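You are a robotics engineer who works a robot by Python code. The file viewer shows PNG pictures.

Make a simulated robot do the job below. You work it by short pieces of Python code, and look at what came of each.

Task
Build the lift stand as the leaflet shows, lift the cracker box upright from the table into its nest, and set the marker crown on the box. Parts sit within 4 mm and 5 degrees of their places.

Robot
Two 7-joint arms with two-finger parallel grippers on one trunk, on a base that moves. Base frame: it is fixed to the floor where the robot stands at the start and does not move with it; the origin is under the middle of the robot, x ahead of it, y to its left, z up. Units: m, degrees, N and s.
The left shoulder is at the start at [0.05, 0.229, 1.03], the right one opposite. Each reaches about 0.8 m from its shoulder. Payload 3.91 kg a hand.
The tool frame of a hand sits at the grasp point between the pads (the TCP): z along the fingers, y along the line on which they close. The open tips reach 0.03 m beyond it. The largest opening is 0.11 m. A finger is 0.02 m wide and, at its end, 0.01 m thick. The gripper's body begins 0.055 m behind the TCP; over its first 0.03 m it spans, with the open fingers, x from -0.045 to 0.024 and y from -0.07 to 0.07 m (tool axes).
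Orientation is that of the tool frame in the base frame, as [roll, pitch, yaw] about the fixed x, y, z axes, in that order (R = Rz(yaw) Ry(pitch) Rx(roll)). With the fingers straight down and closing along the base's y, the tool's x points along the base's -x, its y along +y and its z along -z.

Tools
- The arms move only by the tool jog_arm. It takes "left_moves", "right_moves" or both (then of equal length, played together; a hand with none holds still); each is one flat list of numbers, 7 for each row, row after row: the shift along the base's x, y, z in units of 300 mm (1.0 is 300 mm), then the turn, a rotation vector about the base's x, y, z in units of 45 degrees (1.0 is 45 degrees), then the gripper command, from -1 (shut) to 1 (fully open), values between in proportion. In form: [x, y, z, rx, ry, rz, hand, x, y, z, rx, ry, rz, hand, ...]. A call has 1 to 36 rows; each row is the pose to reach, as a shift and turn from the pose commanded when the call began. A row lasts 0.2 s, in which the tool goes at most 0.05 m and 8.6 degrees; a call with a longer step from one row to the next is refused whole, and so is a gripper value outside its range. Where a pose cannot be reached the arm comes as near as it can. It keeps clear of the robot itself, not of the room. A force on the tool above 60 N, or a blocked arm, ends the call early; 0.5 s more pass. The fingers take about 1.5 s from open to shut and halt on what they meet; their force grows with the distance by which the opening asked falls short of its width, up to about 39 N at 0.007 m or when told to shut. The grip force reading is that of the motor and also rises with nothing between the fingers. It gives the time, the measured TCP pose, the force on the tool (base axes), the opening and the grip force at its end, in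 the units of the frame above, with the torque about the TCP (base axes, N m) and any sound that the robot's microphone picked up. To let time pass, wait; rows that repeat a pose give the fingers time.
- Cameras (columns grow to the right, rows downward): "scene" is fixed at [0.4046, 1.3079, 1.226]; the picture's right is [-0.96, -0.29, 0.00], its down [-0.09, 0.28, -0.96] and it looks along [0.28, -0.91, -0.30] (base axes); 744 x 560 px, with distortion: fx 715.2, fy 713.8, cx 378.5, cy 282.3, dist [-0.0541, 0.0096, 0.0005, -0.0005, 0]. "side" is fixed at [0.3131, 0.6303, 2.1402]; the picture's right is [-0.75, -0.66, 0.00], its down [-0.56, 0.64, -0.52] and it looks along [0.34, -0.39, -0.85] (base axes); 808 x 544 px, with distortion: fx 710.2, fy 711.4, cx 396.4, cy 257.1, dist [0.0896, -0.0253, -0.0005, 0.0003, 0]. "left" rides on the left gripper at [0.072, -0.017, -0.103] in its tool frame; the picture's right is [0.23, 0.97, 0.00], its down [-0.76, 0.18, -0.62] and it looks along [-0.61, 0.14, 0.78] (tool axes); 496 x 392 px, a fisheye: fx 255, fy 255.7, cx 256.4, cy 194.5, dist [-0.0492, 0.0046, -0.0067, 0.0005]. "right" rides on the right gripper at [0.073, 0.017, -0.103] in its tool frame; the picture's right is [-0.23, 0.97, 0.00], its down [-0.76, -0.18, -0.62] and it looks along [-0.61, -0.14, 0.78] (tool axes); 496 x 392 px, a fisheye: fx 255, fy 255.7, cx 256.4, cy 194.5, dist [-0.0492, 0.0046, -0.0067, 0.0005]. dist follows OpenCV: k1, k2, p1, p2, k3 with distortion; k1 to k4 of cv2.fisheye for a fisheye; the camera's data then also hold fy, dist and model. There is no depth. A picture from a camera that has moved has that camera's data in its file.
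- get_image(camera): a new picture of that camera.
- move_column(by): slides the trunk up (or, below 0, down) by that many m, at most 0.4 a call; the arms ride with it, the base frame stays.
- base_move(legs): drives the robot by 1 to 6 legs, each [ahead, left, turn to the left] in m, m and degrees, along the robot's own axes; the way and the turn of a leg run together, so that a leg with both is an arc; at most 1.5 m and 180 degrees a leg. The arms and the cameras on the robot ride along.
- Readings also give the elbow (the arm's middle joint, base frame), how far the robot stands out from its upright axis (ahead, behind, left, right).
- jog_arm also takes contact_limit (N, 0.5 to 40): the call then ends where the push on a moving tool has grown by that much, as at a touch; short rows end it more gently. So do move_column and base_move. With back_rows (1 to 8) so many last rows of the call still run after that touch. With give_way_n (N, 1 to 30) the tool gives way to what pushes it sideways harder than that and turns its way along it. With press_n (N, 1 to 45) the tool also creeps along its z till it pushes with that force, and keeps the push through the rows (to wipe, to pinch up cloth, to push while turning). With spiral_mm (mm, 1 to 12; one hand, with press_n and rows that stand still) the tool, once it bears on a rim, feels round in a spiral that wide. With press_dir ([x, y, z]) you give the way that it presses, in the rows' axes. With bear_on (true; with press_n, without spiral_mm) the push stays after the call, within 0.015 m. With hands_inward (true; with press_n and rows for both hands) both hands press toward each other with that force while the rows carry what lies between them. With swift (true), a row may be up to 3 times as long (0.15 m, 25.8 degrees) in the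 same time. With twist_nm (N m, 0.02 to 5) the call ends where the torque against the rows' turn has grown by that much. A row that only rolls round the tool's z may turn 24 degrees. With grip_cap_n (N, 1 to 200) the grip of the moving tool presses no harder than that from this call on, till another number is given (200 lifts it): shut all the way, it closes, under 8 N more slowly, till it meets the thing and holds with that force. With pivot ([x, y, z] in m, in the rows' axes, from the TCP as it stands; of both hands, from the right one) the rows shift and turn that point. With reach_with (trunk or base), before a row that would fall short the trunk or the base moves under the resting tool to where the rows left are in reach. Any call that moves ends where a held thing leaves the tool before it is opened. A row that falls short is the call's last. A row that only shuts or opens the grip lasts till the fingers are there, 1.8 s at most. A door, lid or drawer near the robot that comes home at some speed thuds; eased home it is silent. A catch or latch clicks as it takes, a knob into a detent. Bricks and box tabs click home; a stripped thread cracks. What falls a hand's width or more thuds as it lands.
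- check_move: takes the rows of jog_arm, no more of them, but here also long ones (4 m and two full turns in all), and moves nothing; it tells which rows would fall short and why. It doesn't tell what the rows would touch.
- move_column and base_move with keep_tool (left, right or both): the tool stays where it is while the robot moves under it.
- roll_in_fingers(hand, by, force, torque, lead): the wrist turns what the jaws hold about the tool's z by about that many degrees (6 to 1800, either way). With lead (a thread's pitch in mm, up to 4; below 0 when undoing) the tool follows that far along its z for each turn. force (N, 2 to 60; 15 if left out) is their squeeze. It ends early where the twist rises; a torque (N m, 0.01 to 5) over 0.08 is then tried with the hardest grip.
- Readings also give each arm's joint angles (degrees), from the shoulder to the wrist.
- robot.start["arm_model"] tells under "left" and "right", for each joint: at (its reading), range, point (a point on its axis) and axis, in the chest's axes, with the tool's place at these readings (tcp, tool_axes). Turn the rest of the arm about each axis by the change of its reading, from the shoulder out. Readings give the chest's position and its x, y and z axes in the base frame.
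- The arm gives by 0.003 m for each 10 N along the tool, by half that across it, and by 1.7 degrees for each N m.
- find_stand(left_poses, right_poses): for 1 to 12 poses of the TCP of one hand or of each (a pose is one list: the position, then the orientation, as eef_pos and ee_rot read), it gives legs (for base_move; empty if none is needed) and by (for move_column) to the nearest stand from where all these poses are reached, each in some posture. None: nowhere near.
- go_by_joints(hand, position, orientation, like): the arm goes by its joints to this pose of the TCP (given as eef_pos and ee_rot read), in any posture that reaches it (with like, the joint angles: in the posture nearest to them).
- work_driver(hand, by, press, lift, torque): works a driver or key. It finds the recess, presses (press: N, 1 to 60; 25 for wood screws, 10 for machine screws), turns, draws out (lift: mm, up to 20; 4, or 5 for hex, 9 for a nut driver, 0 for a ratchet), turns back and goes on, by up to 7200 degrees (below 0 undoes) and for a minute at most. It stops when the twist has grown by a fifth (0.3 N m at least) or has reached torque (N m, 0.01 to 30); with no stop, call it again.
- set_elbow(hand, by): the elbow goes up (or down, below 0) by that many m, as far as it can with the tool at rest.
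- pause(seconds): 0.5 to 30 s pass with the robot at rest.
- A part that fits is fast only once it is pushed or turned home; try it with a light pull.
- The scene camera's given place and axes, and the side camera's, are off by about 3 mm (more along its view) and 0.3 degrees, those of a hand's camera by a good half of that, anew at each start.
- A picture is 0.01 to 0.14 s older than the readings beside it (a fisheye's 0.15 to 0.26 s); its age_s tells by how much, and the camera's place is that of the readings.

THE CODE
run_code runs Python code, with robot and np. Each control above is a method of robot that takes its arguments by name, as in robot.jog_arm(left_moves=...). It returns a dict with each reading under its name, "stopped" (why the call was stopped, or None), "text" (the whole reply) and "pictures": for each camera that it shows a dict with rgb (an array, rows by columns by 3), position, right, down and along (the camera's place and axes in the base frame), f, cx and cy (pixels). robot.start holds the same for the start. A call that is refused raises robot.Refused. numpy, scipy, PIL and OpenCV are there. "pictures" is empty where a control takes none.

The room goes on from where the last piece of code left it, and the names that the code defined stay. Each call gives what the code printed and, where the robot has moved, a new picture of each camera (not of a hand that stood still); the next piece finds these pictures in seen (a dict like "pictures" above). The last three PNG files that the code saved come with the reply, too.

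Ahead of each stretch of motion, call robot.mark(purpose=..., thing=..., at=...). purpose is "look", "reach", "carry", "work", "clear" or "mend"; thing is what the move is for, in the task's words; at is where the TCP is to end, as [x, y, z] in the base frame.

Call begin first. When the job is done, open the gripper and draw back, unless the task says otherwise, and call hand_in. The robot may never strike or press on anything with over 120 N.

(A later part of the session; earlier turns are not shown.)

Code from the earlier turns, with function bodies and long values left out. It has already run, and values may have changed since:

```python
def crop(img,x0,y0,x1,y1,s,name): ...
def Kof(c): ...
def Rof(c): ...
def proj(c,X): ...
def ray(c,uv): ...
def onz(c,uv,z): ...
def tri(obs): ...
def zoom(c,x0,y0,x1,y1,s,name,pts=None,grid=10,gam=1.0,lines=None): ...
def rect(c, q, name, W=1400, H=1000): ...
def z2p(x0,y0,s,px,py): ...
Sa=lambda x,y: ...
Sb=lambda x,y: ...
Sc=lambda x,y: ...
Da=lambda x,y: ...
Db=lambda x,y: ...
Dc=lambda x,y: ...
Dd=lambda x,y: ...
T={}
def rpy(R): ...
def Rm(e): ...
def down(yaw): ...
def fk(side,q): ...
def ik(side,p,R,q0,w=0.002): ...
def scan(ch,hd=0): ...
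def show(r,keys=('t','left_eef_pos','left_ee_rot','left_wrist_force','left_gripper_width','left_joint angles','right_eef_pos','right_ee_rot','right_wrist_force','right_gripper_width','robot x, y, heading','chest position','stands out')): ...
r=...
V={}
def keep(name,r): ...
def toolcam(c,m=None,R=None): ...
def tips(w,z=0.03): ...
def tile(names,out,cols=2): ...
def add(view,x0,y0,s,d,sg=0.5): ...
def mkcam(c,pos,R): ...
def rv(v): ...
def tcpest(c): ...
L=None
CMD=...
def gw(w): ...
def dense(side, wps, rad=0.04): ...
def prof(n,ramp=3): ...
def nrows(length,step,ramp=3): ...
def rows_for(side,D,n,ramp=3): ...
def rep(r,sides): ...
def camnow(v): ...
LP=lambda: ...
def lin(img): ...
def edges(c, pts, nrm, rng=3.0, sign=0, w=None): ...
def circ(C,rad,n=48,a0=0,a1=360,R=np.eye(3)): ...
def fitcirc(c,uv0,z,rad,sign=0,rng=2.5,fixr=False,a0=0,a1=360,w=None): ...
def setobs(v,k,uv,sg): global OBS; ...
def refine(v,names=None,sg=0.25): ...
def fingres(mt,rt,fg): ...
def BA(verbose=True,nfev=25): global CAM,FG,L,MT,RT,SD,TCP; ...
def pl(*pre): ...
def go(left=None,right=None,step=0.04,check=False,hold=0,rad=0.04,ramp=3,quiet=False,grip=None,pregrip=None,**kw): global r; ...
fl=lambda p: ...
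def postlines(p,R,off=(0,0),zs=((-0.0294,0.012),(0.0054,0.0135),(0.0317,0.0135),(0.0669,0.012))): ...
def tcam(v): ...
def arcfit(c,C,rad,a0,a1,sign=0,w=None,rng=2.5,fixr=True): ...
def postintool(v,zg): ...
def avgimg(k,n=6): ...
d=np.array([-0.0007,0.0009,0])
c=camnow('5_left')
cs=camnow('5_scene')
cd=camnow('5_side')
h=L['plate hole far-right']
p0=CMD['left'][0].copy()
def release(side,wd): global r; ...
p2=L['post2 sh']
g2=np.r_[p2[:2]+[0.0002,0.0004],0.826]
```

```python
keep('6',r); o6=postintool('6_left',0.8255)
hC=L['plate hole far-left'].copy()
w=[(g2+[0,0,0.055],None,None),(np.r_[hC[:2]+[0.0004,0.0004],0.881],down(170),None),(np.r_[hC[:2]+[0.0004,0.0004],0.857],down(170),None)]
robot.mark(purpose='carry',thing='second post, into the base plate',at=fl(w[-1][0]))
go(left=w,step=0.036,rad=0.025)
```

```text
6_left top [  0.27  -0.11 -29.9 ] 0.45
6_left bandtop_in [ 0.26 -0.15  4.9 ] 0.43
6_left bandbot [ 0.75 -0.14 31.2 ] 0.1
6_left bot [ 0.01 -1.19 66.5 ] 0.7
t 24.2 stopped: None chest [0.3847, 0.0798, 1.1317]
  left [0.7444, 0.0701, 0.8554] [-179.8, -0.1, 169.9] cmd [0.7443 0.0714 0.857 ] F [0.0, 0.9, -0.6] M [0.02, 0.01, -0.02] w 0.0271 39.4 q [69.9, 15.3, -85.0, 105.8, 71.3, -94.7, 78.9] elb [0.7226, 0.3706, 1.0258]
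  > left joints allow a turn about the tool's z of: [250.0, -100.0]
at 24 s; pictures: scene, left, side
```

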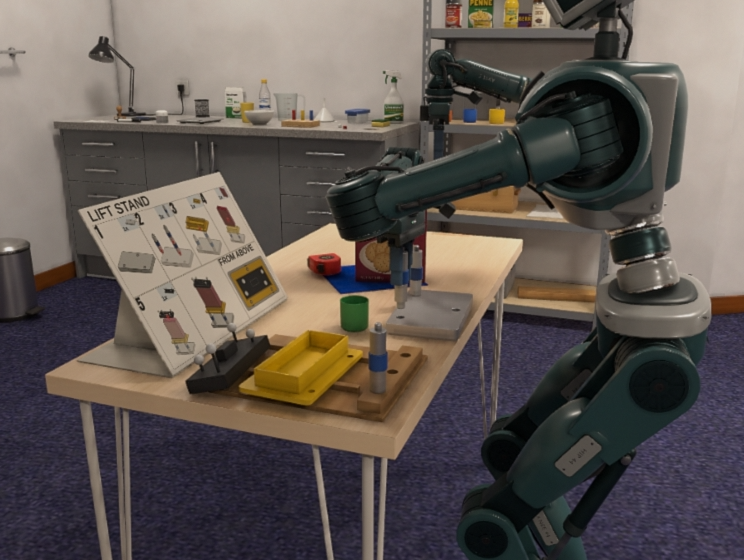

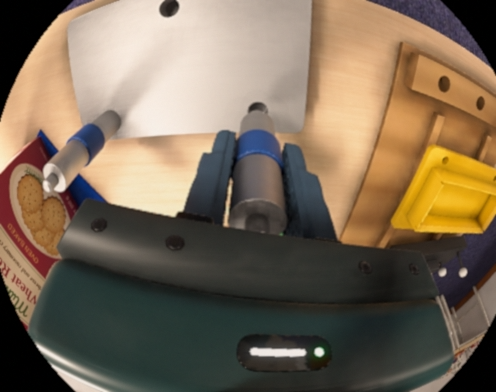

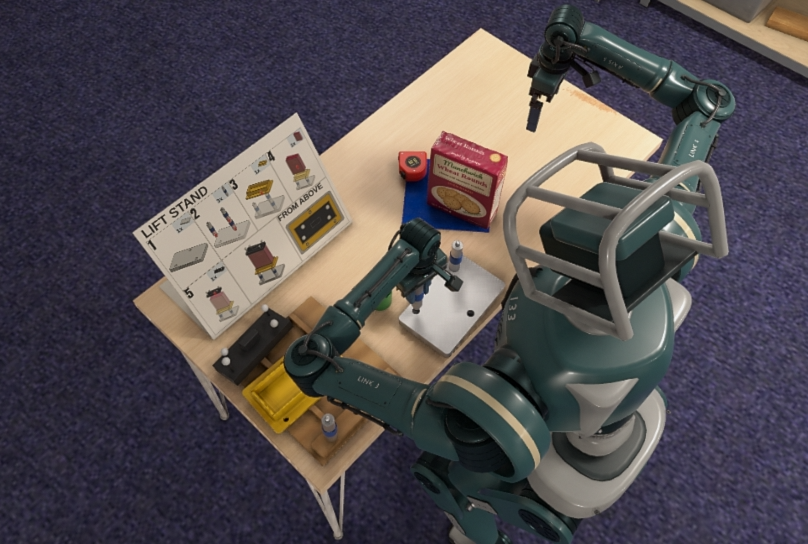

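```python
keep('7',r); o7=postintool('7_left',0.8255)
c=camnow('7_left')
k='plate hole near'; uv,C,rd,sd=fitcirc(c,proj(c,L[k])[0],L[k][2],0.0083,1,fixr=True); print(k,uv,C,rd,sd,L[k]); setobs('7_left',k,uv,0.3)
k='plate hole far-left'; uv,C,rd,sd=arcfit(c,L[k],0.0083,90,270,1); print(k,uv,C,rd,sd,L[k]); setobs('7_left',k,uv,0.35)
c6=camnow('6_left'); uv,C,rd,sd=fitcirc(c6,proj(c6,L[k])[0],L[k][2],0.0083,1,fixr=True); print(k,uv,C,rd,sd,L[k]); setobs('6_left',k,uv,0.3)
T['rack hole 3']=np.r_[L['post3 sh'][:2],0.759]; T['rack hole 2']=np.r_[L['post2 sh'][:2],0.759]
for v,k in(('6_left','rack hole 3'),('7_left','rack hole 3'),('7_left','rack hole 2')):
    cc=camnow(v); uv,C,rd,sd=fitcirc(cc,proj(cc,T[k])[0],0.759,0.0083,1); print(v,k,uv,C,rd,sd,T[k]); setobs(v,k,uv,0.3)
V['7_side']['kind']='side'
for k in('rack hole 3','rack hole 2'):
    cc=camnow('7_scene'); uv,C,rd,sd=fitcirc(cc,proj(cc,T[k])[0],0.759,0.0083,1,1.0,True); print('scene',k,uv,C,rd,sd); setobs('7_scene',k,uv,0.4)
k='plate hole far-left'; uv,C,rd,sd=fitcirc(cc,proj(cc,L[k])[0],L[k][2],0.0083,1,1.0,True); print('scene',k,uv,C,rd,sd); setobs('7_scene',k,uv,0.3)
zoom(c,210,85,310,240,7,'a.png',gam=0.8)
zoom(cc,378,270,433,345,14,'b.png',pts=[L[k]])
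tile(['a.png','b.png'],'t.png')
BA(); pl('plate','rack','post')
p,R=TCP['7_left']; print(p,rpy(R)); pin=p+R@[0.0008,-0.0001,0.078]; print('hole-pin',(L[k]-pin)*1000)
```

```text
7_left top [  0.6   -0.77 -29.9 ] 0.6
7_left bandtop_in [ 1.01 -1.27  4.9 ] 0.47
7_left bandbot [ 0.91 -0.19 31.2 ] 0.26
7_left bot [ 1.01 -0.11 66.5 ] 0.39
plate hole near [168.5502   7.6014] [ 0.652  -0.0019  0.7581] 0.0083 0.14947801127873253 [ 0.6514 -0.0029  0.7581]
plate hole far-left [257.399  110.6734] [0.7431 0.0711 0.7581] 0.0083 0.0842078177298376 [0.7439 0.071  0.7581]
plate hole far-left [ 25.3551 148.318 ] [0.7447 0.071  0.7581] 0.0083 0.07803398914793412 [0.7439 0.071  0.7581]
6_left rack hole 3 [162.4799 107.2402] [0.6864 0.249  0.759 ] 0.009237786735432189 0.11211314556768907 [0.6852 0.2501 0.759 ]
7_left rack hole 3 [443.903  83.65 ] [0.6851 0.2483 0.759 ] 0.008981595572136502 0.08746243009026015 [0.6852 0.2501 0.759 ]
7_left rack hole 2 [480.1052 102.9002] [0.6873 0.3177 0.759 ] 0.008943902802799598 0.11501250857480147 [0.6872 0.3201 0.759 ]
scene rack hole 3 [405.2877 354.6973] [0.6858 0.2471 0.759 ] 0.0083 0.08683610986227988
scene rack hole 2 [392.2231 371.3095] [0.688  0.3172 0.759 ] 0.0083 0.09398788929001972
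scene plate hole far-left [399.8747 316.8425] [0.744  0.0713 0.7581] 0.0083 0.12261530857749926
scene [ 2.9 -3.  -1.2  0.4  4.4  0.8] sd [1.8 2.2 2.  1.3 2.1 1.4]
side [-1.4  0.2  1.1 -0.4  2.3  0.8] sd [2.4 2.2 2.3 1.6 1.8 1.4]
left [-0.9  0.3  0.6 -0.5  0.8  1.7] sd [0.7 0.3 1.1 1.3 1.8 1.2]
right [ 0.3  0.9 -0.8 -1.7 -1.2  0.9] sd [0.8 0.5 1.2 1.9 2.  1.7]
finger [-0.59  0.    0.04] cost 34.8
1_left [-6.3 -0.4 -0.1 -1.3 -2.3 -3.5]
1_right [-6.2 -1.1  2.4 -3.5 -0.1 -3.2]
2_left [-1.   0.3 -0.7  0.3  0.3  0. ]
2_right [ 0.   0.2  0.2  0.4 -0.2 -0.2]
3_left [ 0.6  0.3  0.1 -0.  -0.1  0.3]
4_left [ 0.6  0.   0.  -0.  -0.1 -0.2]
5_left [-0.1 -0.6 -0.5 -0.3  0.  -0. ]
6_left [-0.4 -0.2 -0.2  0.1  0.1 -0.1]
7_left [ 0.2 -0.   1.4  0.   0.1 -0.3]
  big 2_left nest hole nr [0.1 0.6]
plate hole far-left [0.7439 0.0713 0.7582] [0.8 0.4 1.2]
plate hole far-right [ 0.7502 -0.0685  0.7582] [0.8 0.4 1.2]
plate hole near [ 0.6516 -0.0025  0.7582] [0.7 0.4 1.2]
post1 sh [0.6898 0.39   0.8551] [0.8 0.7 1.2]
post2 sh [0.6874 0.3202 0.8551] [0.8 0.6 1.2]
post3 sh [0.6853 0.2502 0.8551] [0.8 0.5 1.2]
rack hole 2 [0.6877 0.3187 0.7597] [0.9 1.  1.3]
rack hole 3 [0.6855 0.2491 0.7597] [0.8 0.5 1.3]
[0.7449 0.0705 0.857 ] [np.float64(-179.96), np.float64(-0.06), np.float64(169.89)]
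hole-pin [ -0.1189   0.7235 -20.7886]
at 24 s; pictures: t.png
```

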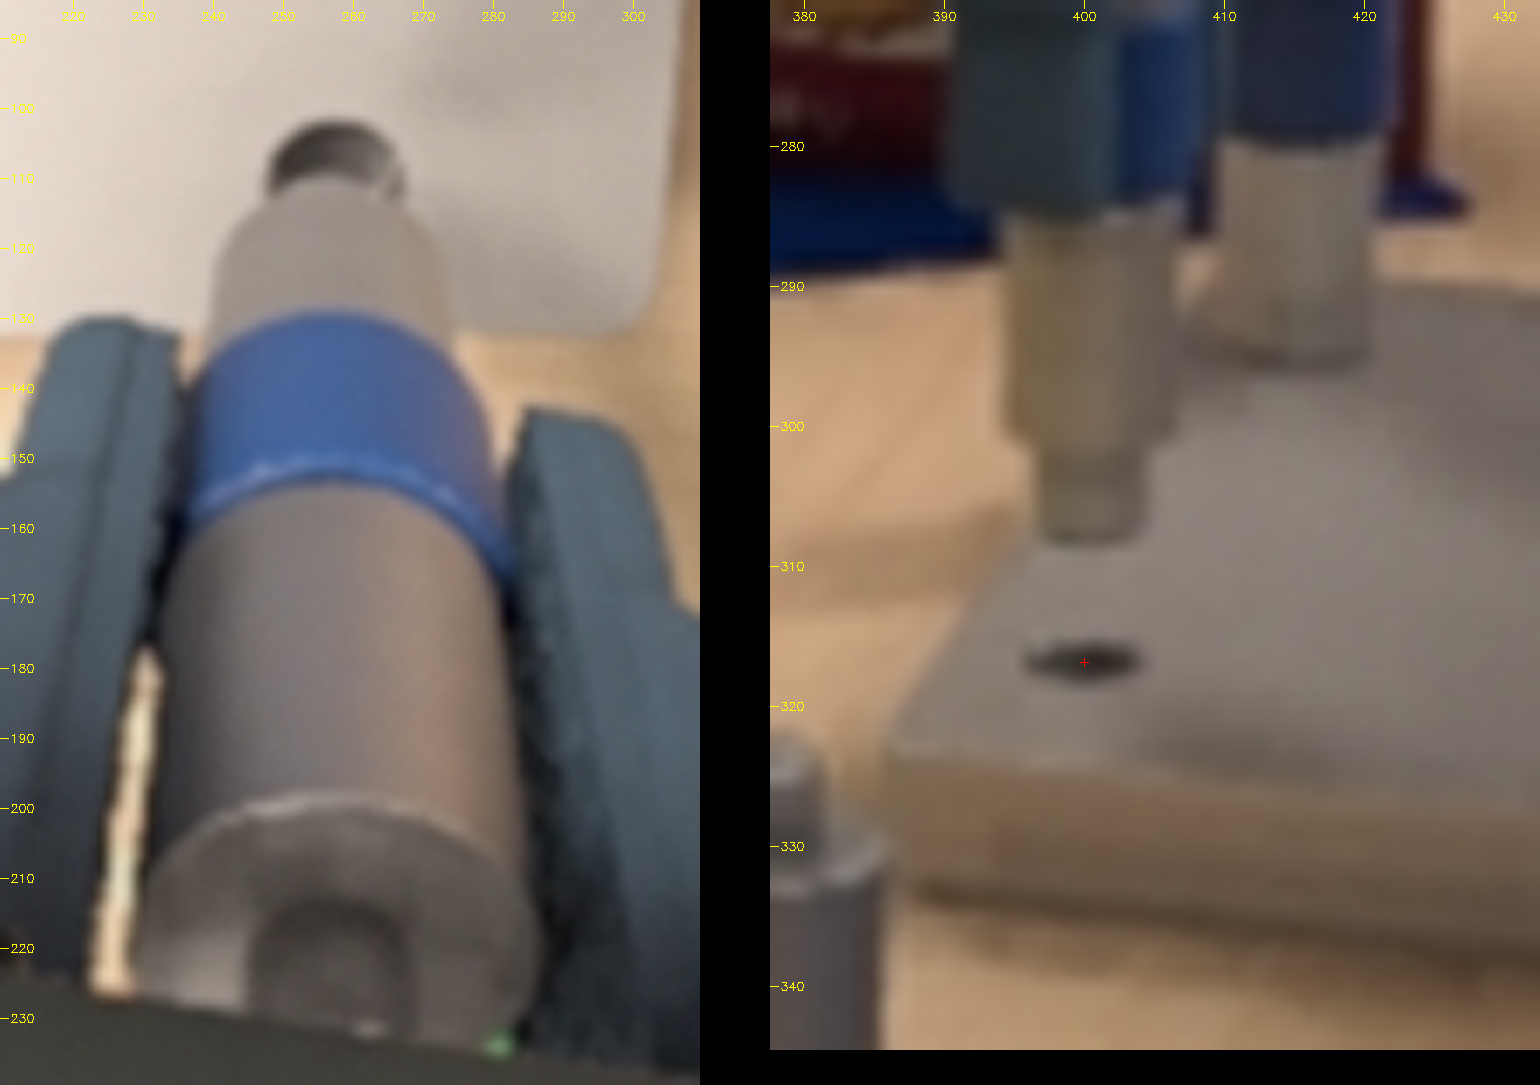

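```python
p0=CMD['left'][0].copy(); d=np.array([0.0006,0.00075,0])
robot.mark(purpose='carry',thing='second post, into the base plate',at=fl(p0+d+[0,0,-0.034]))
go(left=[(p0+d+[0,0,-0.008],None,None),(p0+d+[0,0,-0.0365],None,None)],step=0.0045,ramp=1,rad=0.004,contact_limit=8)
```

```text
t 27.0 stopped: stopped in row 10 (left hand): the force on the tool changed by as much as was asked; the commanded pose now lies on the row's line, as far along as the tool got chest [0.3846, 0.0799, 1.1317]
  left [0.7454, 0.0722, 0.8234] [-179.9, 0.0, 169.9] cmd [0.7454 0.0722 0.8234] F [-0.3, 0.2, 1.0] M [0.0, 0.0, 0.01] w 0.0271 39.1 q [66.9, 15.5, -87.4, 103.8, 67.5, -91.6, 77.6] elb [0.7138, 0.371, 1.01]
  > left joints allow a turn about the tool's z of: [250.0, -110.0]
  > stopped in row 10 (left hand): the force on the tool changed by as much as was asked; the commanded pose now lies on the row's line, as far along as the tool got
at 27 s; pictures: scene, left, side
```

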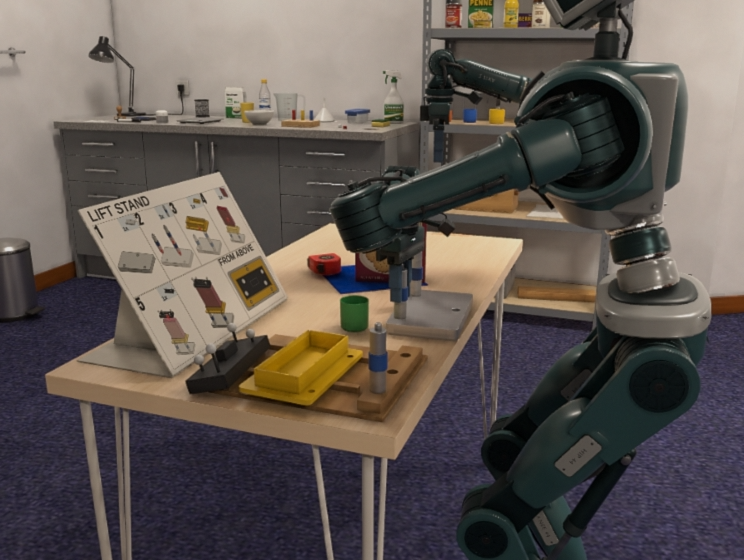

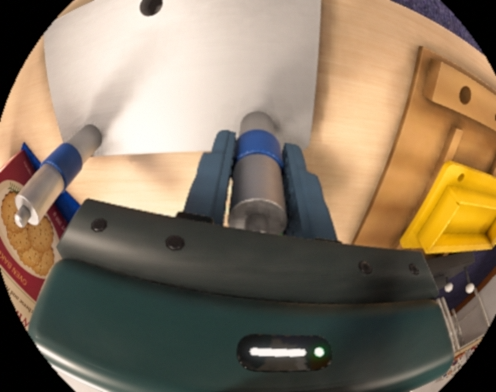

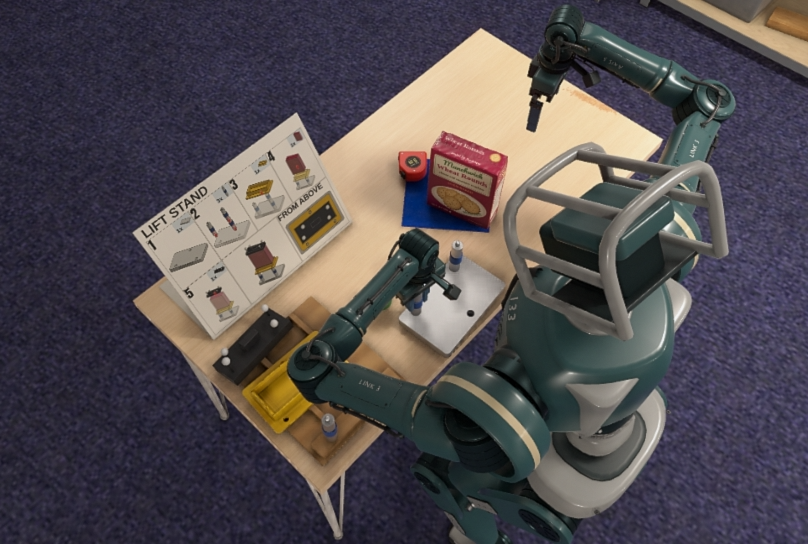

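```python
keep('8',r)
CMD['left'][0]=np.array([0.7449,0.07215,0.8232]); CMD['left'][1]=down(170)
p0=CMD['left'][0].copy()
robot.mark(purpose='clear',thing='second post',at=fl(np.r_[p0[:2],0.91]))
p1=L['post1 sh']; g1=np.r_[p1[:2]+[0.0002,0.0],0.826]
release('left',0.05)
robot.mark(purpose='reach',thing='third post of the lift stand',at=fl(g1))
go(left=[(np.r_[p0[:2],0.925],None,None),(np.r_[g1[:2],0.925],down(180),None),(g1,down(180),None)],step=0.038,rad=0.035,grip=-1)
```

```text
released 0.05 [0.2, 0.6, 0.1] None
t 32.2 stopped: None chest [0.3838, 0.0795, 1.1321]
  left [0.6902, 0.391, 0.826] [179.9, 0.2, 180.0] cmd [0.69  0.39  0.826] F [1.2, 0.0, 0.6] M [-0.02, 0.01, 0.0] w 0.027 39.1 q [57.5, 79.9, -81.6, 130.5, 69.9, -76.0, 52.9] elb [0.5001, 0.6086, 1.098]
  > left joints allow a turn about the tool's z of: [220.0, -120.0]
at 32 s; pictures: scene, left, side
```

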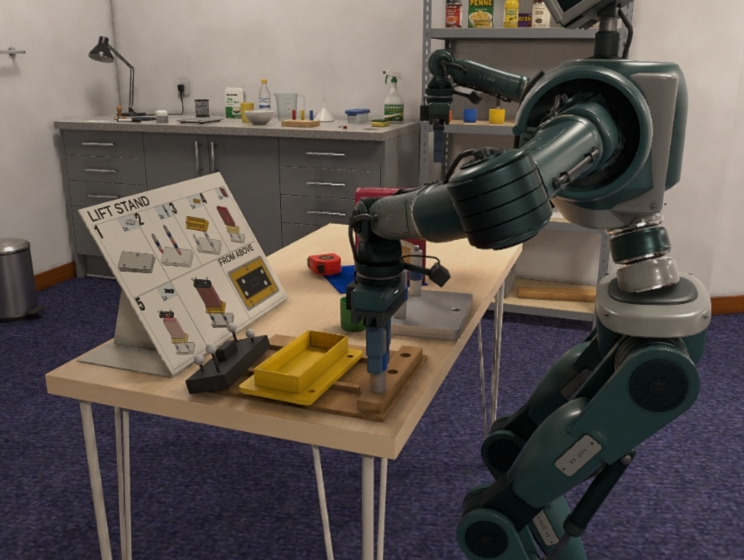

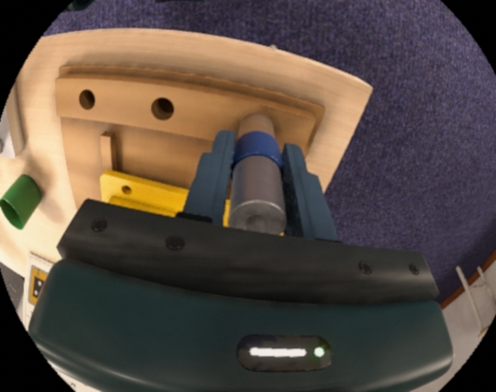

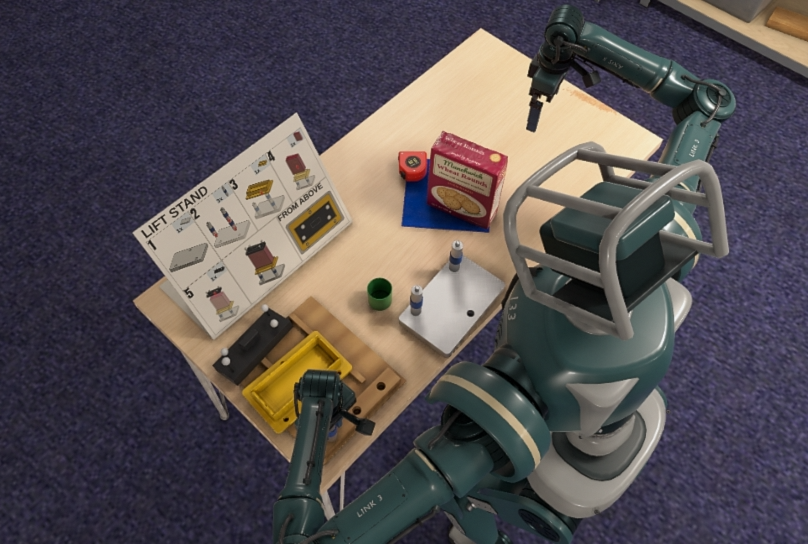

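```python
keep('9',r); o9=postintool('9_left',0.8255)
hB=L['plate hole near'].copy()
w=[(g1+[0,0,0.055],None,None),([0.672,0.2,0.881],down(150),None),(np.r_[hB[:2]+[0.0008,0.0003],0.881],down(140),None),(np.r_[hB[:2]+[0.0008,0.0003],0.857],down(140),None)]
go(left=w,step=0.036,rad=0.025,check=True)
robot.mark(purpose='carry',thing='third post, into the base plate',at=fl(w[-1][0]))
go(left=w,step=0.036,rad=0.025)
```

```text
9_left top [  0.49  -0.11 -29.9 ] 0.37
9_left bandtop_in [0.77 0.09 4.9 ] 0.37
9_left bandbot [-0.3  -0.17 31.2 ] 0.1
9_left bot [-0.8  -1.06 66.5 ] 0.62
16 rows; every row is in reach
t 35.9 stopped: None chest [0.3845, 0.0799, 1.1281]
  left [0.6517, -0.001, 0.8569] [179.9, 0.4, 140.2] cmd [ 0.6524 -0.0022  0.857 ] F [-0.1, 0.5, -0.8] M [0.04, -0.03, 0.0] w 0.027 39.1 q [68.0, 0.3, -89.1, 109.1, 69.0, -97.8, 67.5] elb [0.7217, 0.2899, 1.0148]
  > left joints allow a turn about the tool's z of: [240.0, -110.0]
at 36 s; pictures: scene, left, side
```

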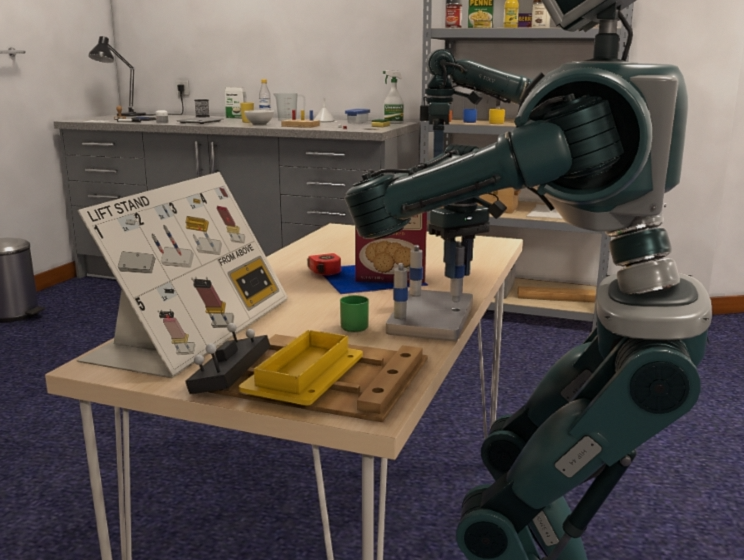

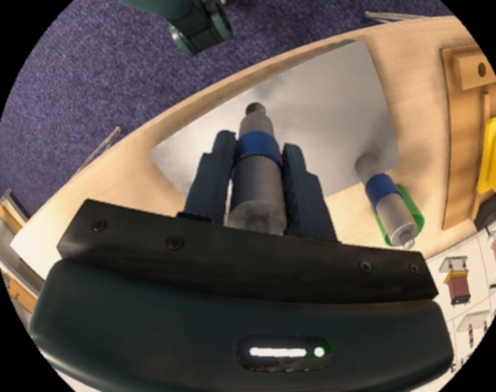

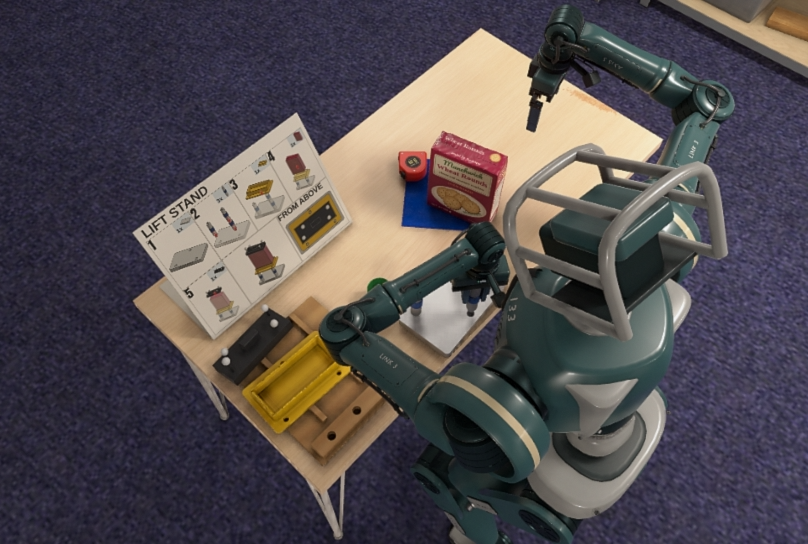

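```python
keep('10',r); o10=postintool('10_left',0.8255)
c=camnow('10_left')
k='plate hole near'; uv,C,rd,sd=fitcirc(c,[255,111],L[k][2],0.0083,1,2.5,True,50,230); print(k,uv,C,rd,sd,L[k]); setobs('10_left',k,uv,0.35)
for v,kk in(('9_left','rack hole 3'),('9_left','rack hole 2'),('10_left','rack hole 3')):
    cc=camnow(v); uv,C,rd,sd=fitcirc(cc,proj(cc,L[kk])[0],L[kk][2],0.009,1); print(v,kk,uv,C,rd,sd,L[kk]); setobs(v,kk,uv,0.3)
cc=camnow('9_left'); kk='nest hole nr'; uv,C,rd,sd=fitcirc(cc,proj(cc,L[kk])[0],L[kk][2],0.0053,1); print(kk,uv,C,rd,sd,L[kk])
cc=camnow('10_scene')
zoom(c,210,85,310,240,7,'a.png',gam=0.8)
zoom(cc,430,260,485,335,14,'b.png',pts=[L[k]])
tile(['a.png','b.png'],'t.png')
BA(); pl('plate','rack','post')
p,R=TCP['10_left']; print(p,rpy(R)); pin=p+R@(o10['bot']*[1,1,0]+[0,0,0.078]); print('hole-pin',(L[k]-pin)*1000)
```

```text
10_left top [  0.11  -0.47 -29.9 ] 0.71
10_left bandtop_in [ 0.71 -2.43  4.9 ] 0.63
10_left bandbot [-0.05 -0.11 31.2 ] 0.31
10_left bot [-0.25 -0.48 66.5 ] 0.3
plate hole near [255.1929 110.8599] [ 0.6517 -0.0019  0.7582] 0.0083 0.13370815287241422 [ 0.6516 -0.0025  0.7582]
9_left rack hole 3 [86.3912 99.2873] [0.6862 0.25   0.7597] 0.00916623117384509 0.06759294535903757 [0.6855 0.2491 0.7597]
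9_left rack hole 2 [161.8994 108.5524] [0.6884 0.3201 0.7597] 0.009239654015140136 0.076706691486387 [0.6877 0.3187 0.7597]
10_left rack hole 3 [481.562   69.4446] [0.686  0.2523 0.7597] 0.008996343019896652 0.08894776025028221 [0.6855 0.2491 0.7597]
nest hole nr [126.143  189.7252] [0.7702 0.2867 0.7621] 0.005552369417962613 0.1285989963294697 [0.7692 0.2861 0.7621]
scene [ 3.5 -2.5 -1.4  0.4  4.1  0.5] sd [1.8 2.1 1.9 1.3 2.1 1.3]
side [-1.4  0.4  1.1 -0.2  2.1  0.5] sd [2.4 2.2 2.2 1.6 1.7 1.3]
left [-1.1  0.4  1.  -0.4  0.2  2.2] sd [0.7 0.3 1.1 1.3 1.8 1.1]
right [ 0.2  0.9 -0.6 -1.6 -1.4  1.2] sd [0.8 0.5 1.1 1.9 2.  1.7]
finger [-0.62  0.   -0.07] cost 37.9
10_left [ 0.1 -0.4 -0.5 -0.5  0.   0. ]
1_left [-6.2 -0.3  0.  -1.  -2.2 -3.4]
1_right [-6.1 -1.   2.4 -3.4 -0.1 -3.4]
2_left [-0.9  0.4 -0.6  0.4  0.3  0.1]
2_right [ 0.1  0.2  0.2  0.4 -0.2 -0.3]
3_left [ 0.8  0.5  0.1  0.  -0.1  0.4]
4_left [ 0.6  0.1  0.2  0.  -0.1 -0.2]
5_left [-0.1 -0.6 -0.4 -0.3  0.  -0. ]
6_left [-0.2  0.2 -0.2  0.1  0.  -0.1]
7_left [ 0.1  0.2  2.1  0.3  0.1 -0.3]
9_left [-0.4 -0.5  0.1 -0.1  0.1 -0.1]
  big 2_left nest hole nr [0.1 0.6]
plate hole far-left [0.7443 0.0714 0.7578] [0.7 0.4 1.2]
plate hole far-right [ 0.7506 -0.0684  0.7578] [0.7 0.4 1.2]
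plate hole near [ 0.6519 -0.0024  0.7578] [0.7 0.4 1.2]
post1 sh [0.6902 0.3901 0.8547] [0.8 0.6 1.1]
post2 sh [0.6878 0.3204 0.8547] [0.7 0.5 1.1]
post3 sh [0.6857 0.2504 0.8547] [0.7 0.5 1.1]
rack hole 2 [0.6881 0.3197 0.7595] [0.7 0.5 1.2]
rack hole 3 [0.6858 0.2497 0.7598] [0.7 0.5 1.2]
[ 0.6524 -0.0014  0.8568] [np.float64(179.93), np.float64(0.42), np.float64(140.22)]
hole-pin [ -0.8504  -0.2539 -21.0465]
at 36 s; pictures: t.png
```

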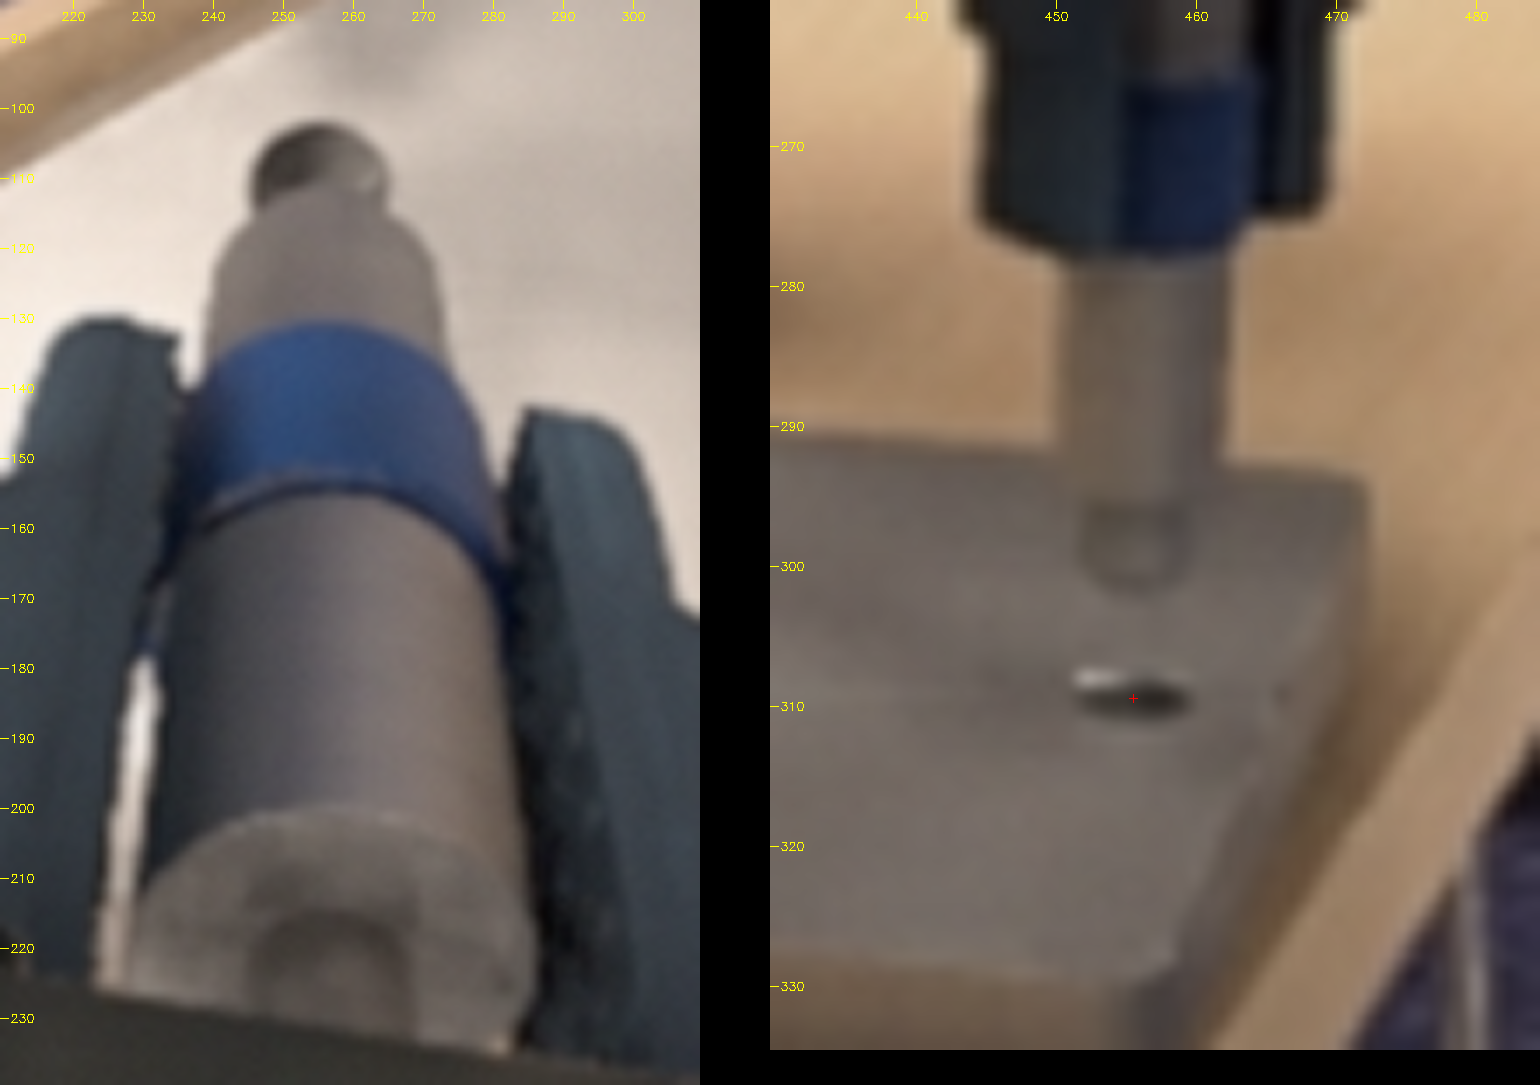

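```python
p0=CMD['left'][0].copy(); d=np.array([-0.0003,-0.0008,0])
robot.mark(purpose='carry',thing='third post, into the base plate',at=fl(p0+d+[0,0,-0.034]))
go(left=[(p0+d+[0,0,-0.008],None,None),(p0+d+[0,0,-0.0365],None,None)],step=0.0045,ramp=1,rad=0.004,contact_limit=8)
```

```text
t 37.8 stopped: stopped in row 7 (left hand): the force on the tool changed by as much as was asked; the commanded pose now lies on the row's line, as far along as the tool got chest [0.3844, 0.0799, 1.128]
  left [0.6539, -0.003, 0.8378] [179.9, 0.4, 140.2] cmd [ 0.6539 -0.003   0.8378] F [-0.3, 0.9, -0.9] M [0.06, 0.02, 0.04] w 0.027 38.5 q [66.5, 0.3, -90.9, 107.7, 66.9, -96.0, 66.6] elb [0.7158, 0.291, 1.006]
  > left joints allow a turn about the tool's z of: [240.0, -110.0]
  > stopped in row 7 (left hand): the force on the tool changed by as much as was asked; the commanded pose now lies on the row's line, as far along as the tool got
at 38 s; pictures: scene, left, side
```

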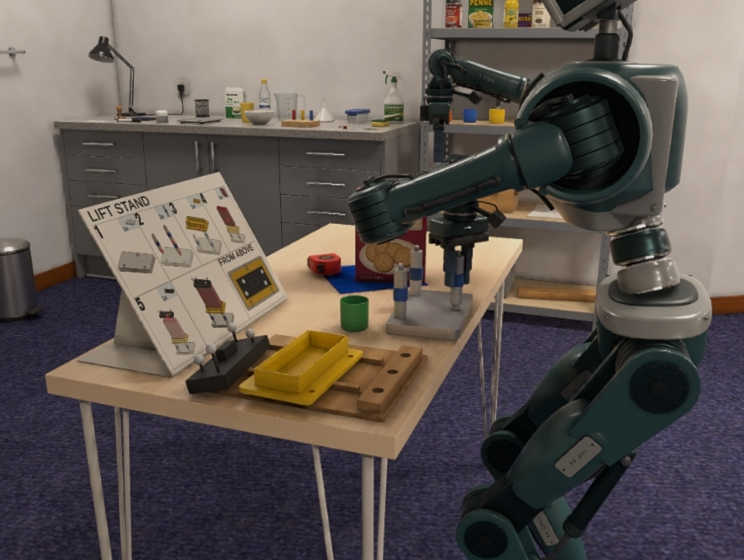

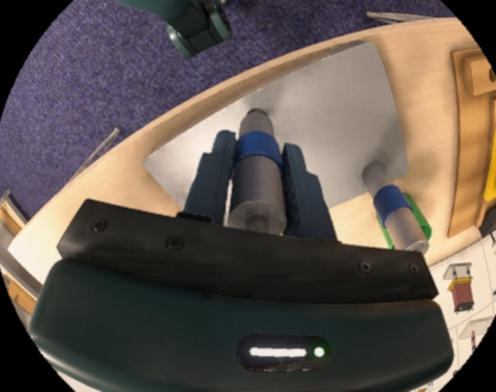

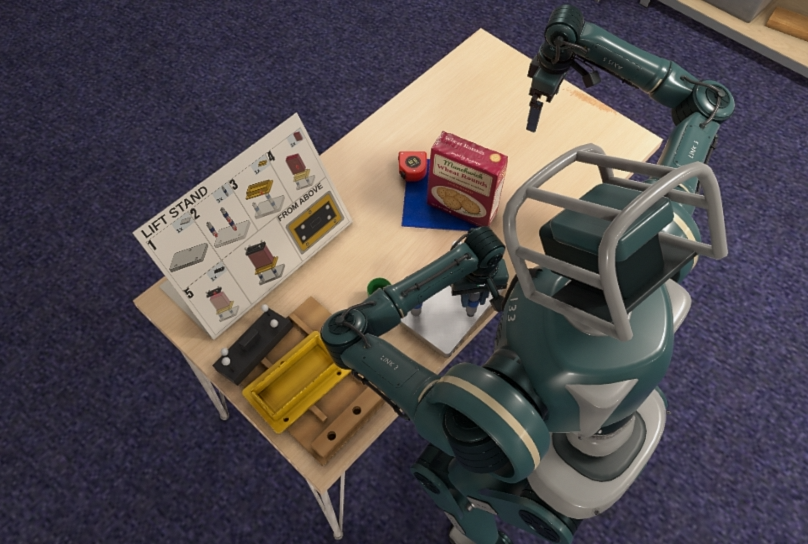

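```python
keep('11',r); o11=postintool('11_left',0.8255)
print(r['left_moment'],r['left_wrist_force'])
c=camnow('11_left'); k='plate hole near'
uv,C,rd,sd=fitcirc(c,proj(c,L[k])[0],L[k][2],0.0083,1,2.5,True,85,195); print(k,uv,C,rd,sd,L[k])
kk='rack hole 3'
sc=avgimg('scene'); cc=dict(CAM['scene']); cc['rgb']=sc['rgb']
lc=avgimg('left'); c['rgb']=lc['rgb']
sd_=avgimg('side'); cd=dict(CAM['side']); cd['rgb']=sd_['rgb']
zoom(c,232,98,282,148,14,'a.png',gam=0.8)
zoom(cc,440,285,475,320,20,'b.png',pts=[L[k]])
zoom(cd,453,292,488,327,20,'c.png',pts=[L[k]])
tile(['a.png','b.png','c.png'],'t.png',3)
p,R=tcpest(V['11_left']); print(p,rpy(R))
im=lin(sc['rgb'])
for row in (285,288,290,300,303,305,306,307,308,309,310,311): print(row,(im[row,447:465,0]*200).round(0).astype(int))
for z in(0.04,0.05,0.06,0.07,0.078): print(z,proj(cc,p+R@[-0.0002,-0.0002,z]))
print(proj(cc,L[k]))
```

```text
11_left top [  0.05  -0.81 -29.9 ] 0.79
11_left bandtop_in [ 0.47 -1.77  4.9 ] 0.64
11_left bandbot [-0.18 -0.09 31.2 ] 0.34
11_left bot [ 2.51  0.23 66.5 ] 0.74
[0.06, 0.02, 0.04] [-0.3, 0.9, -0.9]
plate hole near [256.2647 117.4574] [ 0.6524 -0.0025  0.7578] 0.0083 0.12418521260010862 [ 0.6519 -0.0024  0.7578]
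[ 0.6535 -0.003   0.8391] [np.float64(179.84), np.float64(0.24), np.float64(140.22)]
285 [ 6  5  4  5  5  5  5  3  2  2  2  2  2  2  3  8 37 83]
288 [79 78 68 40 22 19 19 20 23 26 29 26 23 21 23 51 87 93]
290 [79 79 73 46 28 25 25 27 29 31 31 27 24 23 26 58 84 87]
300 [37 38 33 27 28 28 29 30 32 33 32 27 24 23 22 30 33 34]
303 [39 41 39 33 27 24 26 27 28 30 28 24 23 23 29 34 37 38]
305 [37 37 36 33 26 18 15 15 17 19 18 20 26 35 36 36 38 38]
306 [34 33 33 30 24 20 17 15 17 20 18 21 27 35 36 36 38 38]
307 [31 30 29 27 22 20 19 18 19 22 20 22 27 33 33 35 37 38]
308 [29 28 25 24 19 16 16 18 20 22 20 21 25 31 30 33 36 37]
309 [28 27 24 21 17 13 13 14 16 17 16 17 16 22 26 30 32 33]
310 [27 26 23 20 17 13 13 12 11 11  9  8  8 17 23 29 31 32]
311 [28 28 26 23 24 26 23 20 19 17 16 16 18 22 22 27 28 29]
0.04 [[455.3941 289.1979]]
0.05 [[455.1858 294.0697]]
0.06 [[454.9779 298.9206]]
0.07 [[454.7705 303.7506]]
0.078 [[454.605  307.5996]]
[[455.4769 309.419 ]]
at 38 s; pictures: none, as the robot has not moved
```

View /workdir/runs/start0/t.png

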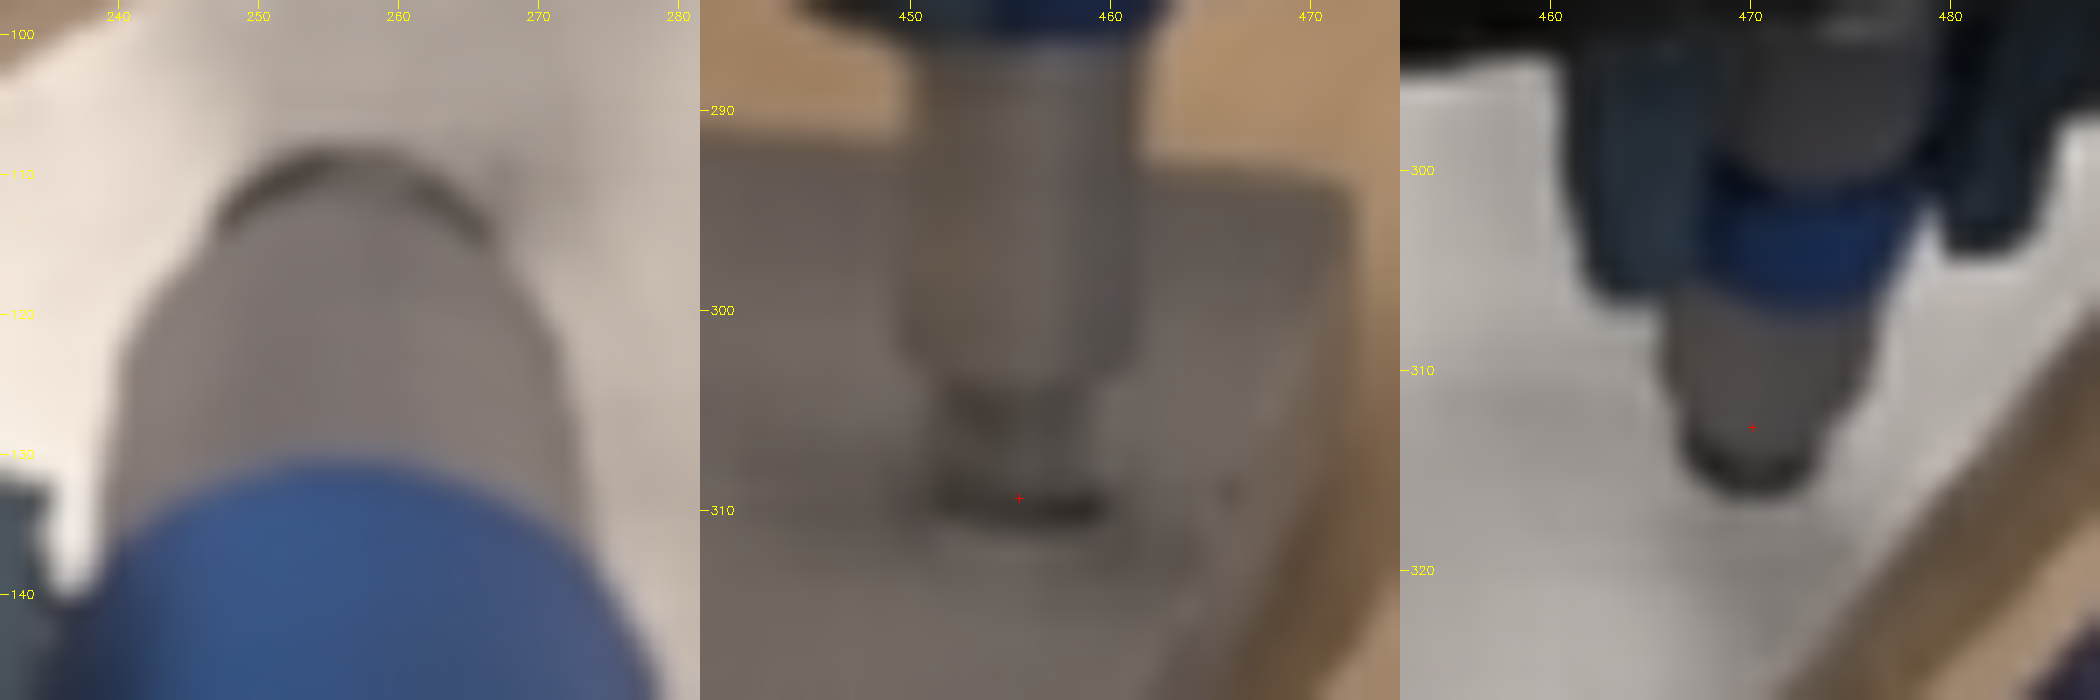

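```python
CMD['left'][0]=np.array([0.6521,-0.003,0.8385]); CMD['left'][1]=down(140)
p0=CMD['left'][0].copy(); d=np.array([-0.001,0.0003,0])
robot.mark(purpose='mend',thing='third post, off the rim into its hole',at=fl(np.r_[(p0+d)[:2],0.823]))
go(left=[(p0+d+[0,0,0.0003],None,None),(p0+d+[0,0,-0.0175],None,None)],step=0.003,ramp=2,rad=0.0,contact_limit=9)
```

```text
t 39.8 stopped: None chest [0.3842, 0.08, 1.1282]
  left [0.6523, -0.0018, 0.8231] [179.8, 0.4, 140.2] cmd [ 0.6511 -0.0027  0.821 ] F [-0.4, 0.4, 4.9] M [0.13, 0.07, -0.02] w 0.027 39.0 q [65.2, 0.6, -92.5, 106.9, 65.2, -94.6, 66.1] elb [0.7141, 0.2927, 0.9998]
  > left joints allow a turn about the tool's z of: [240.0, -120.0]
at 40 s; pictures: scene, left, side
```

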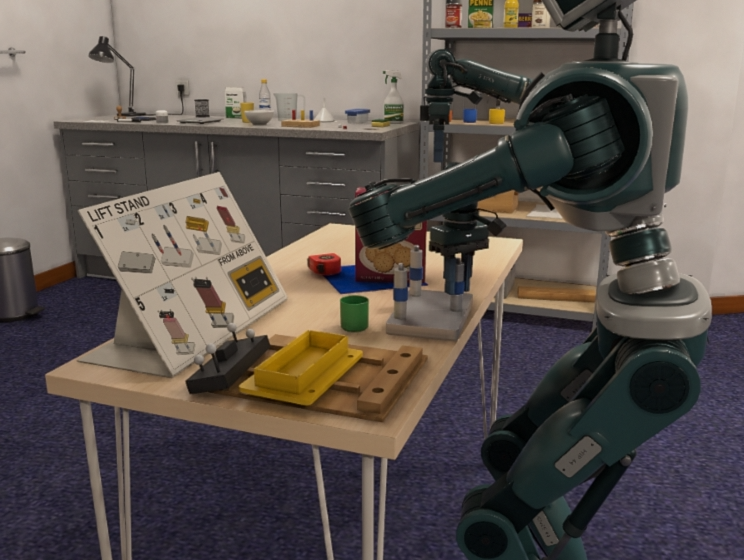

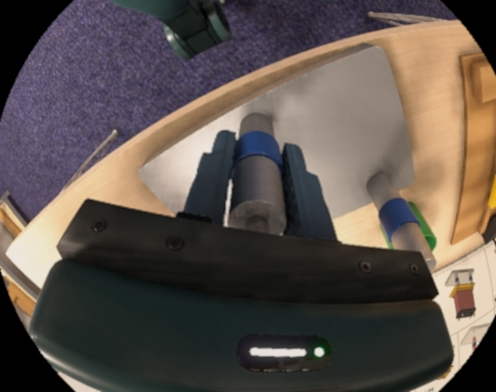

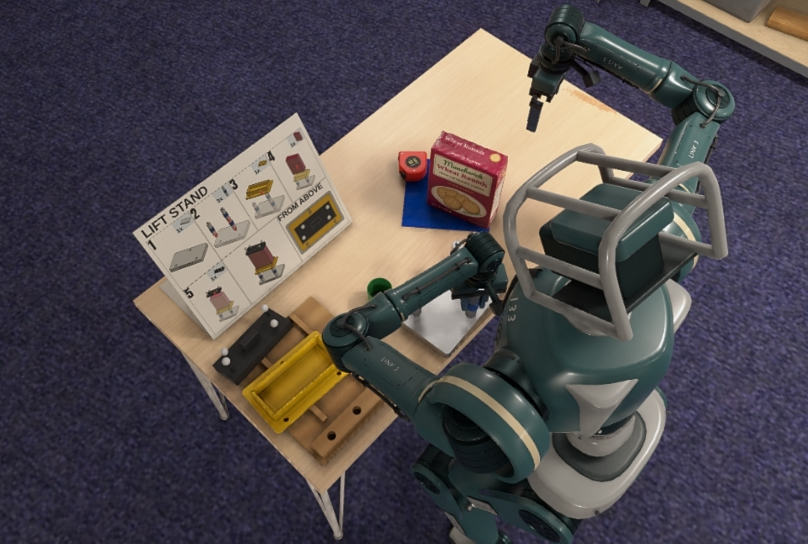

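```python
keep('12',r)
def frame3(a,b,half):
    u=(b-a)[:2]; u/=np.linalg.norm(u); n=np.array([u[1],-u[0]]); return (a[:2]+b[:2])/2+half*n,np.degrees(np.arctan2(u[1],u[0]))
nc,nh=frame3(L['nest hole nr'],L['nest hole nl'],0.048); print(nc,nh)
p0=CMD['left'][0].copy()
robot.mark(purpose='clear',thing='third post',at=fl(np.r_[p0[:2],0.91]))
release('left',0.05)
w=[(np.r_[p0[:2],0.93],None,gw(0.055)),(np.r_[nc+[-0.015,-0.035],0.925],down(nh+175),gw(0.09)),(np.r_[nc,0.865],down(nh+180),gw(0.09))]
go(left=w,step=0.042,rad=0.035,check=True)
robot.mark(purpose='reach',thing='nest of the lift stand',at=fl(w[-1][0]))
go(left=w,step=0.042,rad=0.035)
```

```text
[0.823  0.3527] 85.54092924659204
released 0.0498 [0.1, -0.3, -0.9] None
24 rows; every row is in reach
t 46.2 stopped: None chest [0.3847, 0.0799, 1.1252]
  left [0.8244, 0.3532, 0.864] [179.9, 0.0, -94.4] cmd [0.823  0.3527 0.865 ] F [-0.1, -0.1, -0.5] M [0.01, -0.02, 0.0] w 0.09 0.2 q [71.9, 58.2, -80.2, 106.2, 79.5, -87.3, 133.2] elb [0.6085, 0.5618, 1.0698]
  > left joints allow a turn about the tool's z of: [300.0, -40.0]
at 46 s; pictures: scene, left, side
```

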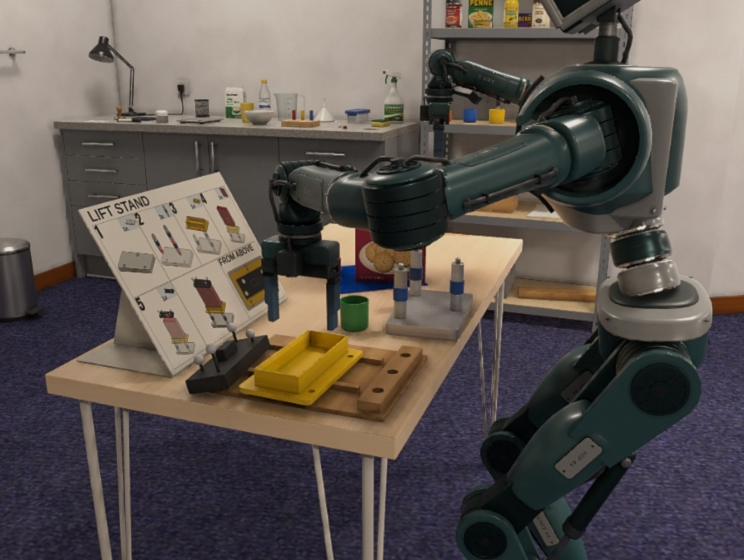

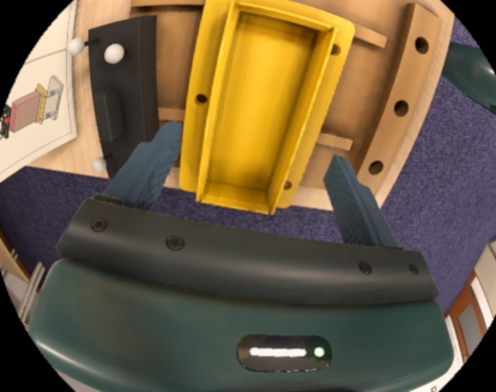

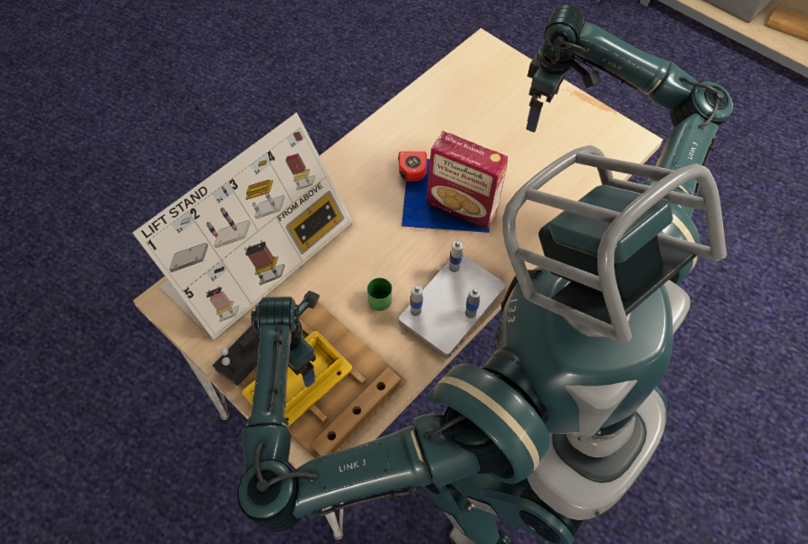

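```python
keep('13',r)
for k in('left','scene','side'): V['13_'+k]['rgb']=avgimg(k,5)['rgb']
c=camnow('13_left')
T['nest hole far']=np.r_[nc+0.048*np.array([np.sin(np.radians(nh)),-np.cos(np.radians(nh))]),L['nest hole nr'][2]]; L['nest hole far']=T['nest hole far']
zoom(c,170,0,370,225,6,'a.png',pts=LP())
zoom(c,0,0,190,190,7,'b.png',pts=LP(),gam=0.6)
cs=camnow('13_scene'); cd=camnow('13_side')
zoom(cs,385,235,475,335,9,'t1.png',pts=LP()); zoom(cd,400,230,490,330,9,'t2.png',pts=LP()); tile(['t1.png','t2.png'],'c.png')
```

```text
at 46 s; pictures: a.png, b.png, c.png
```

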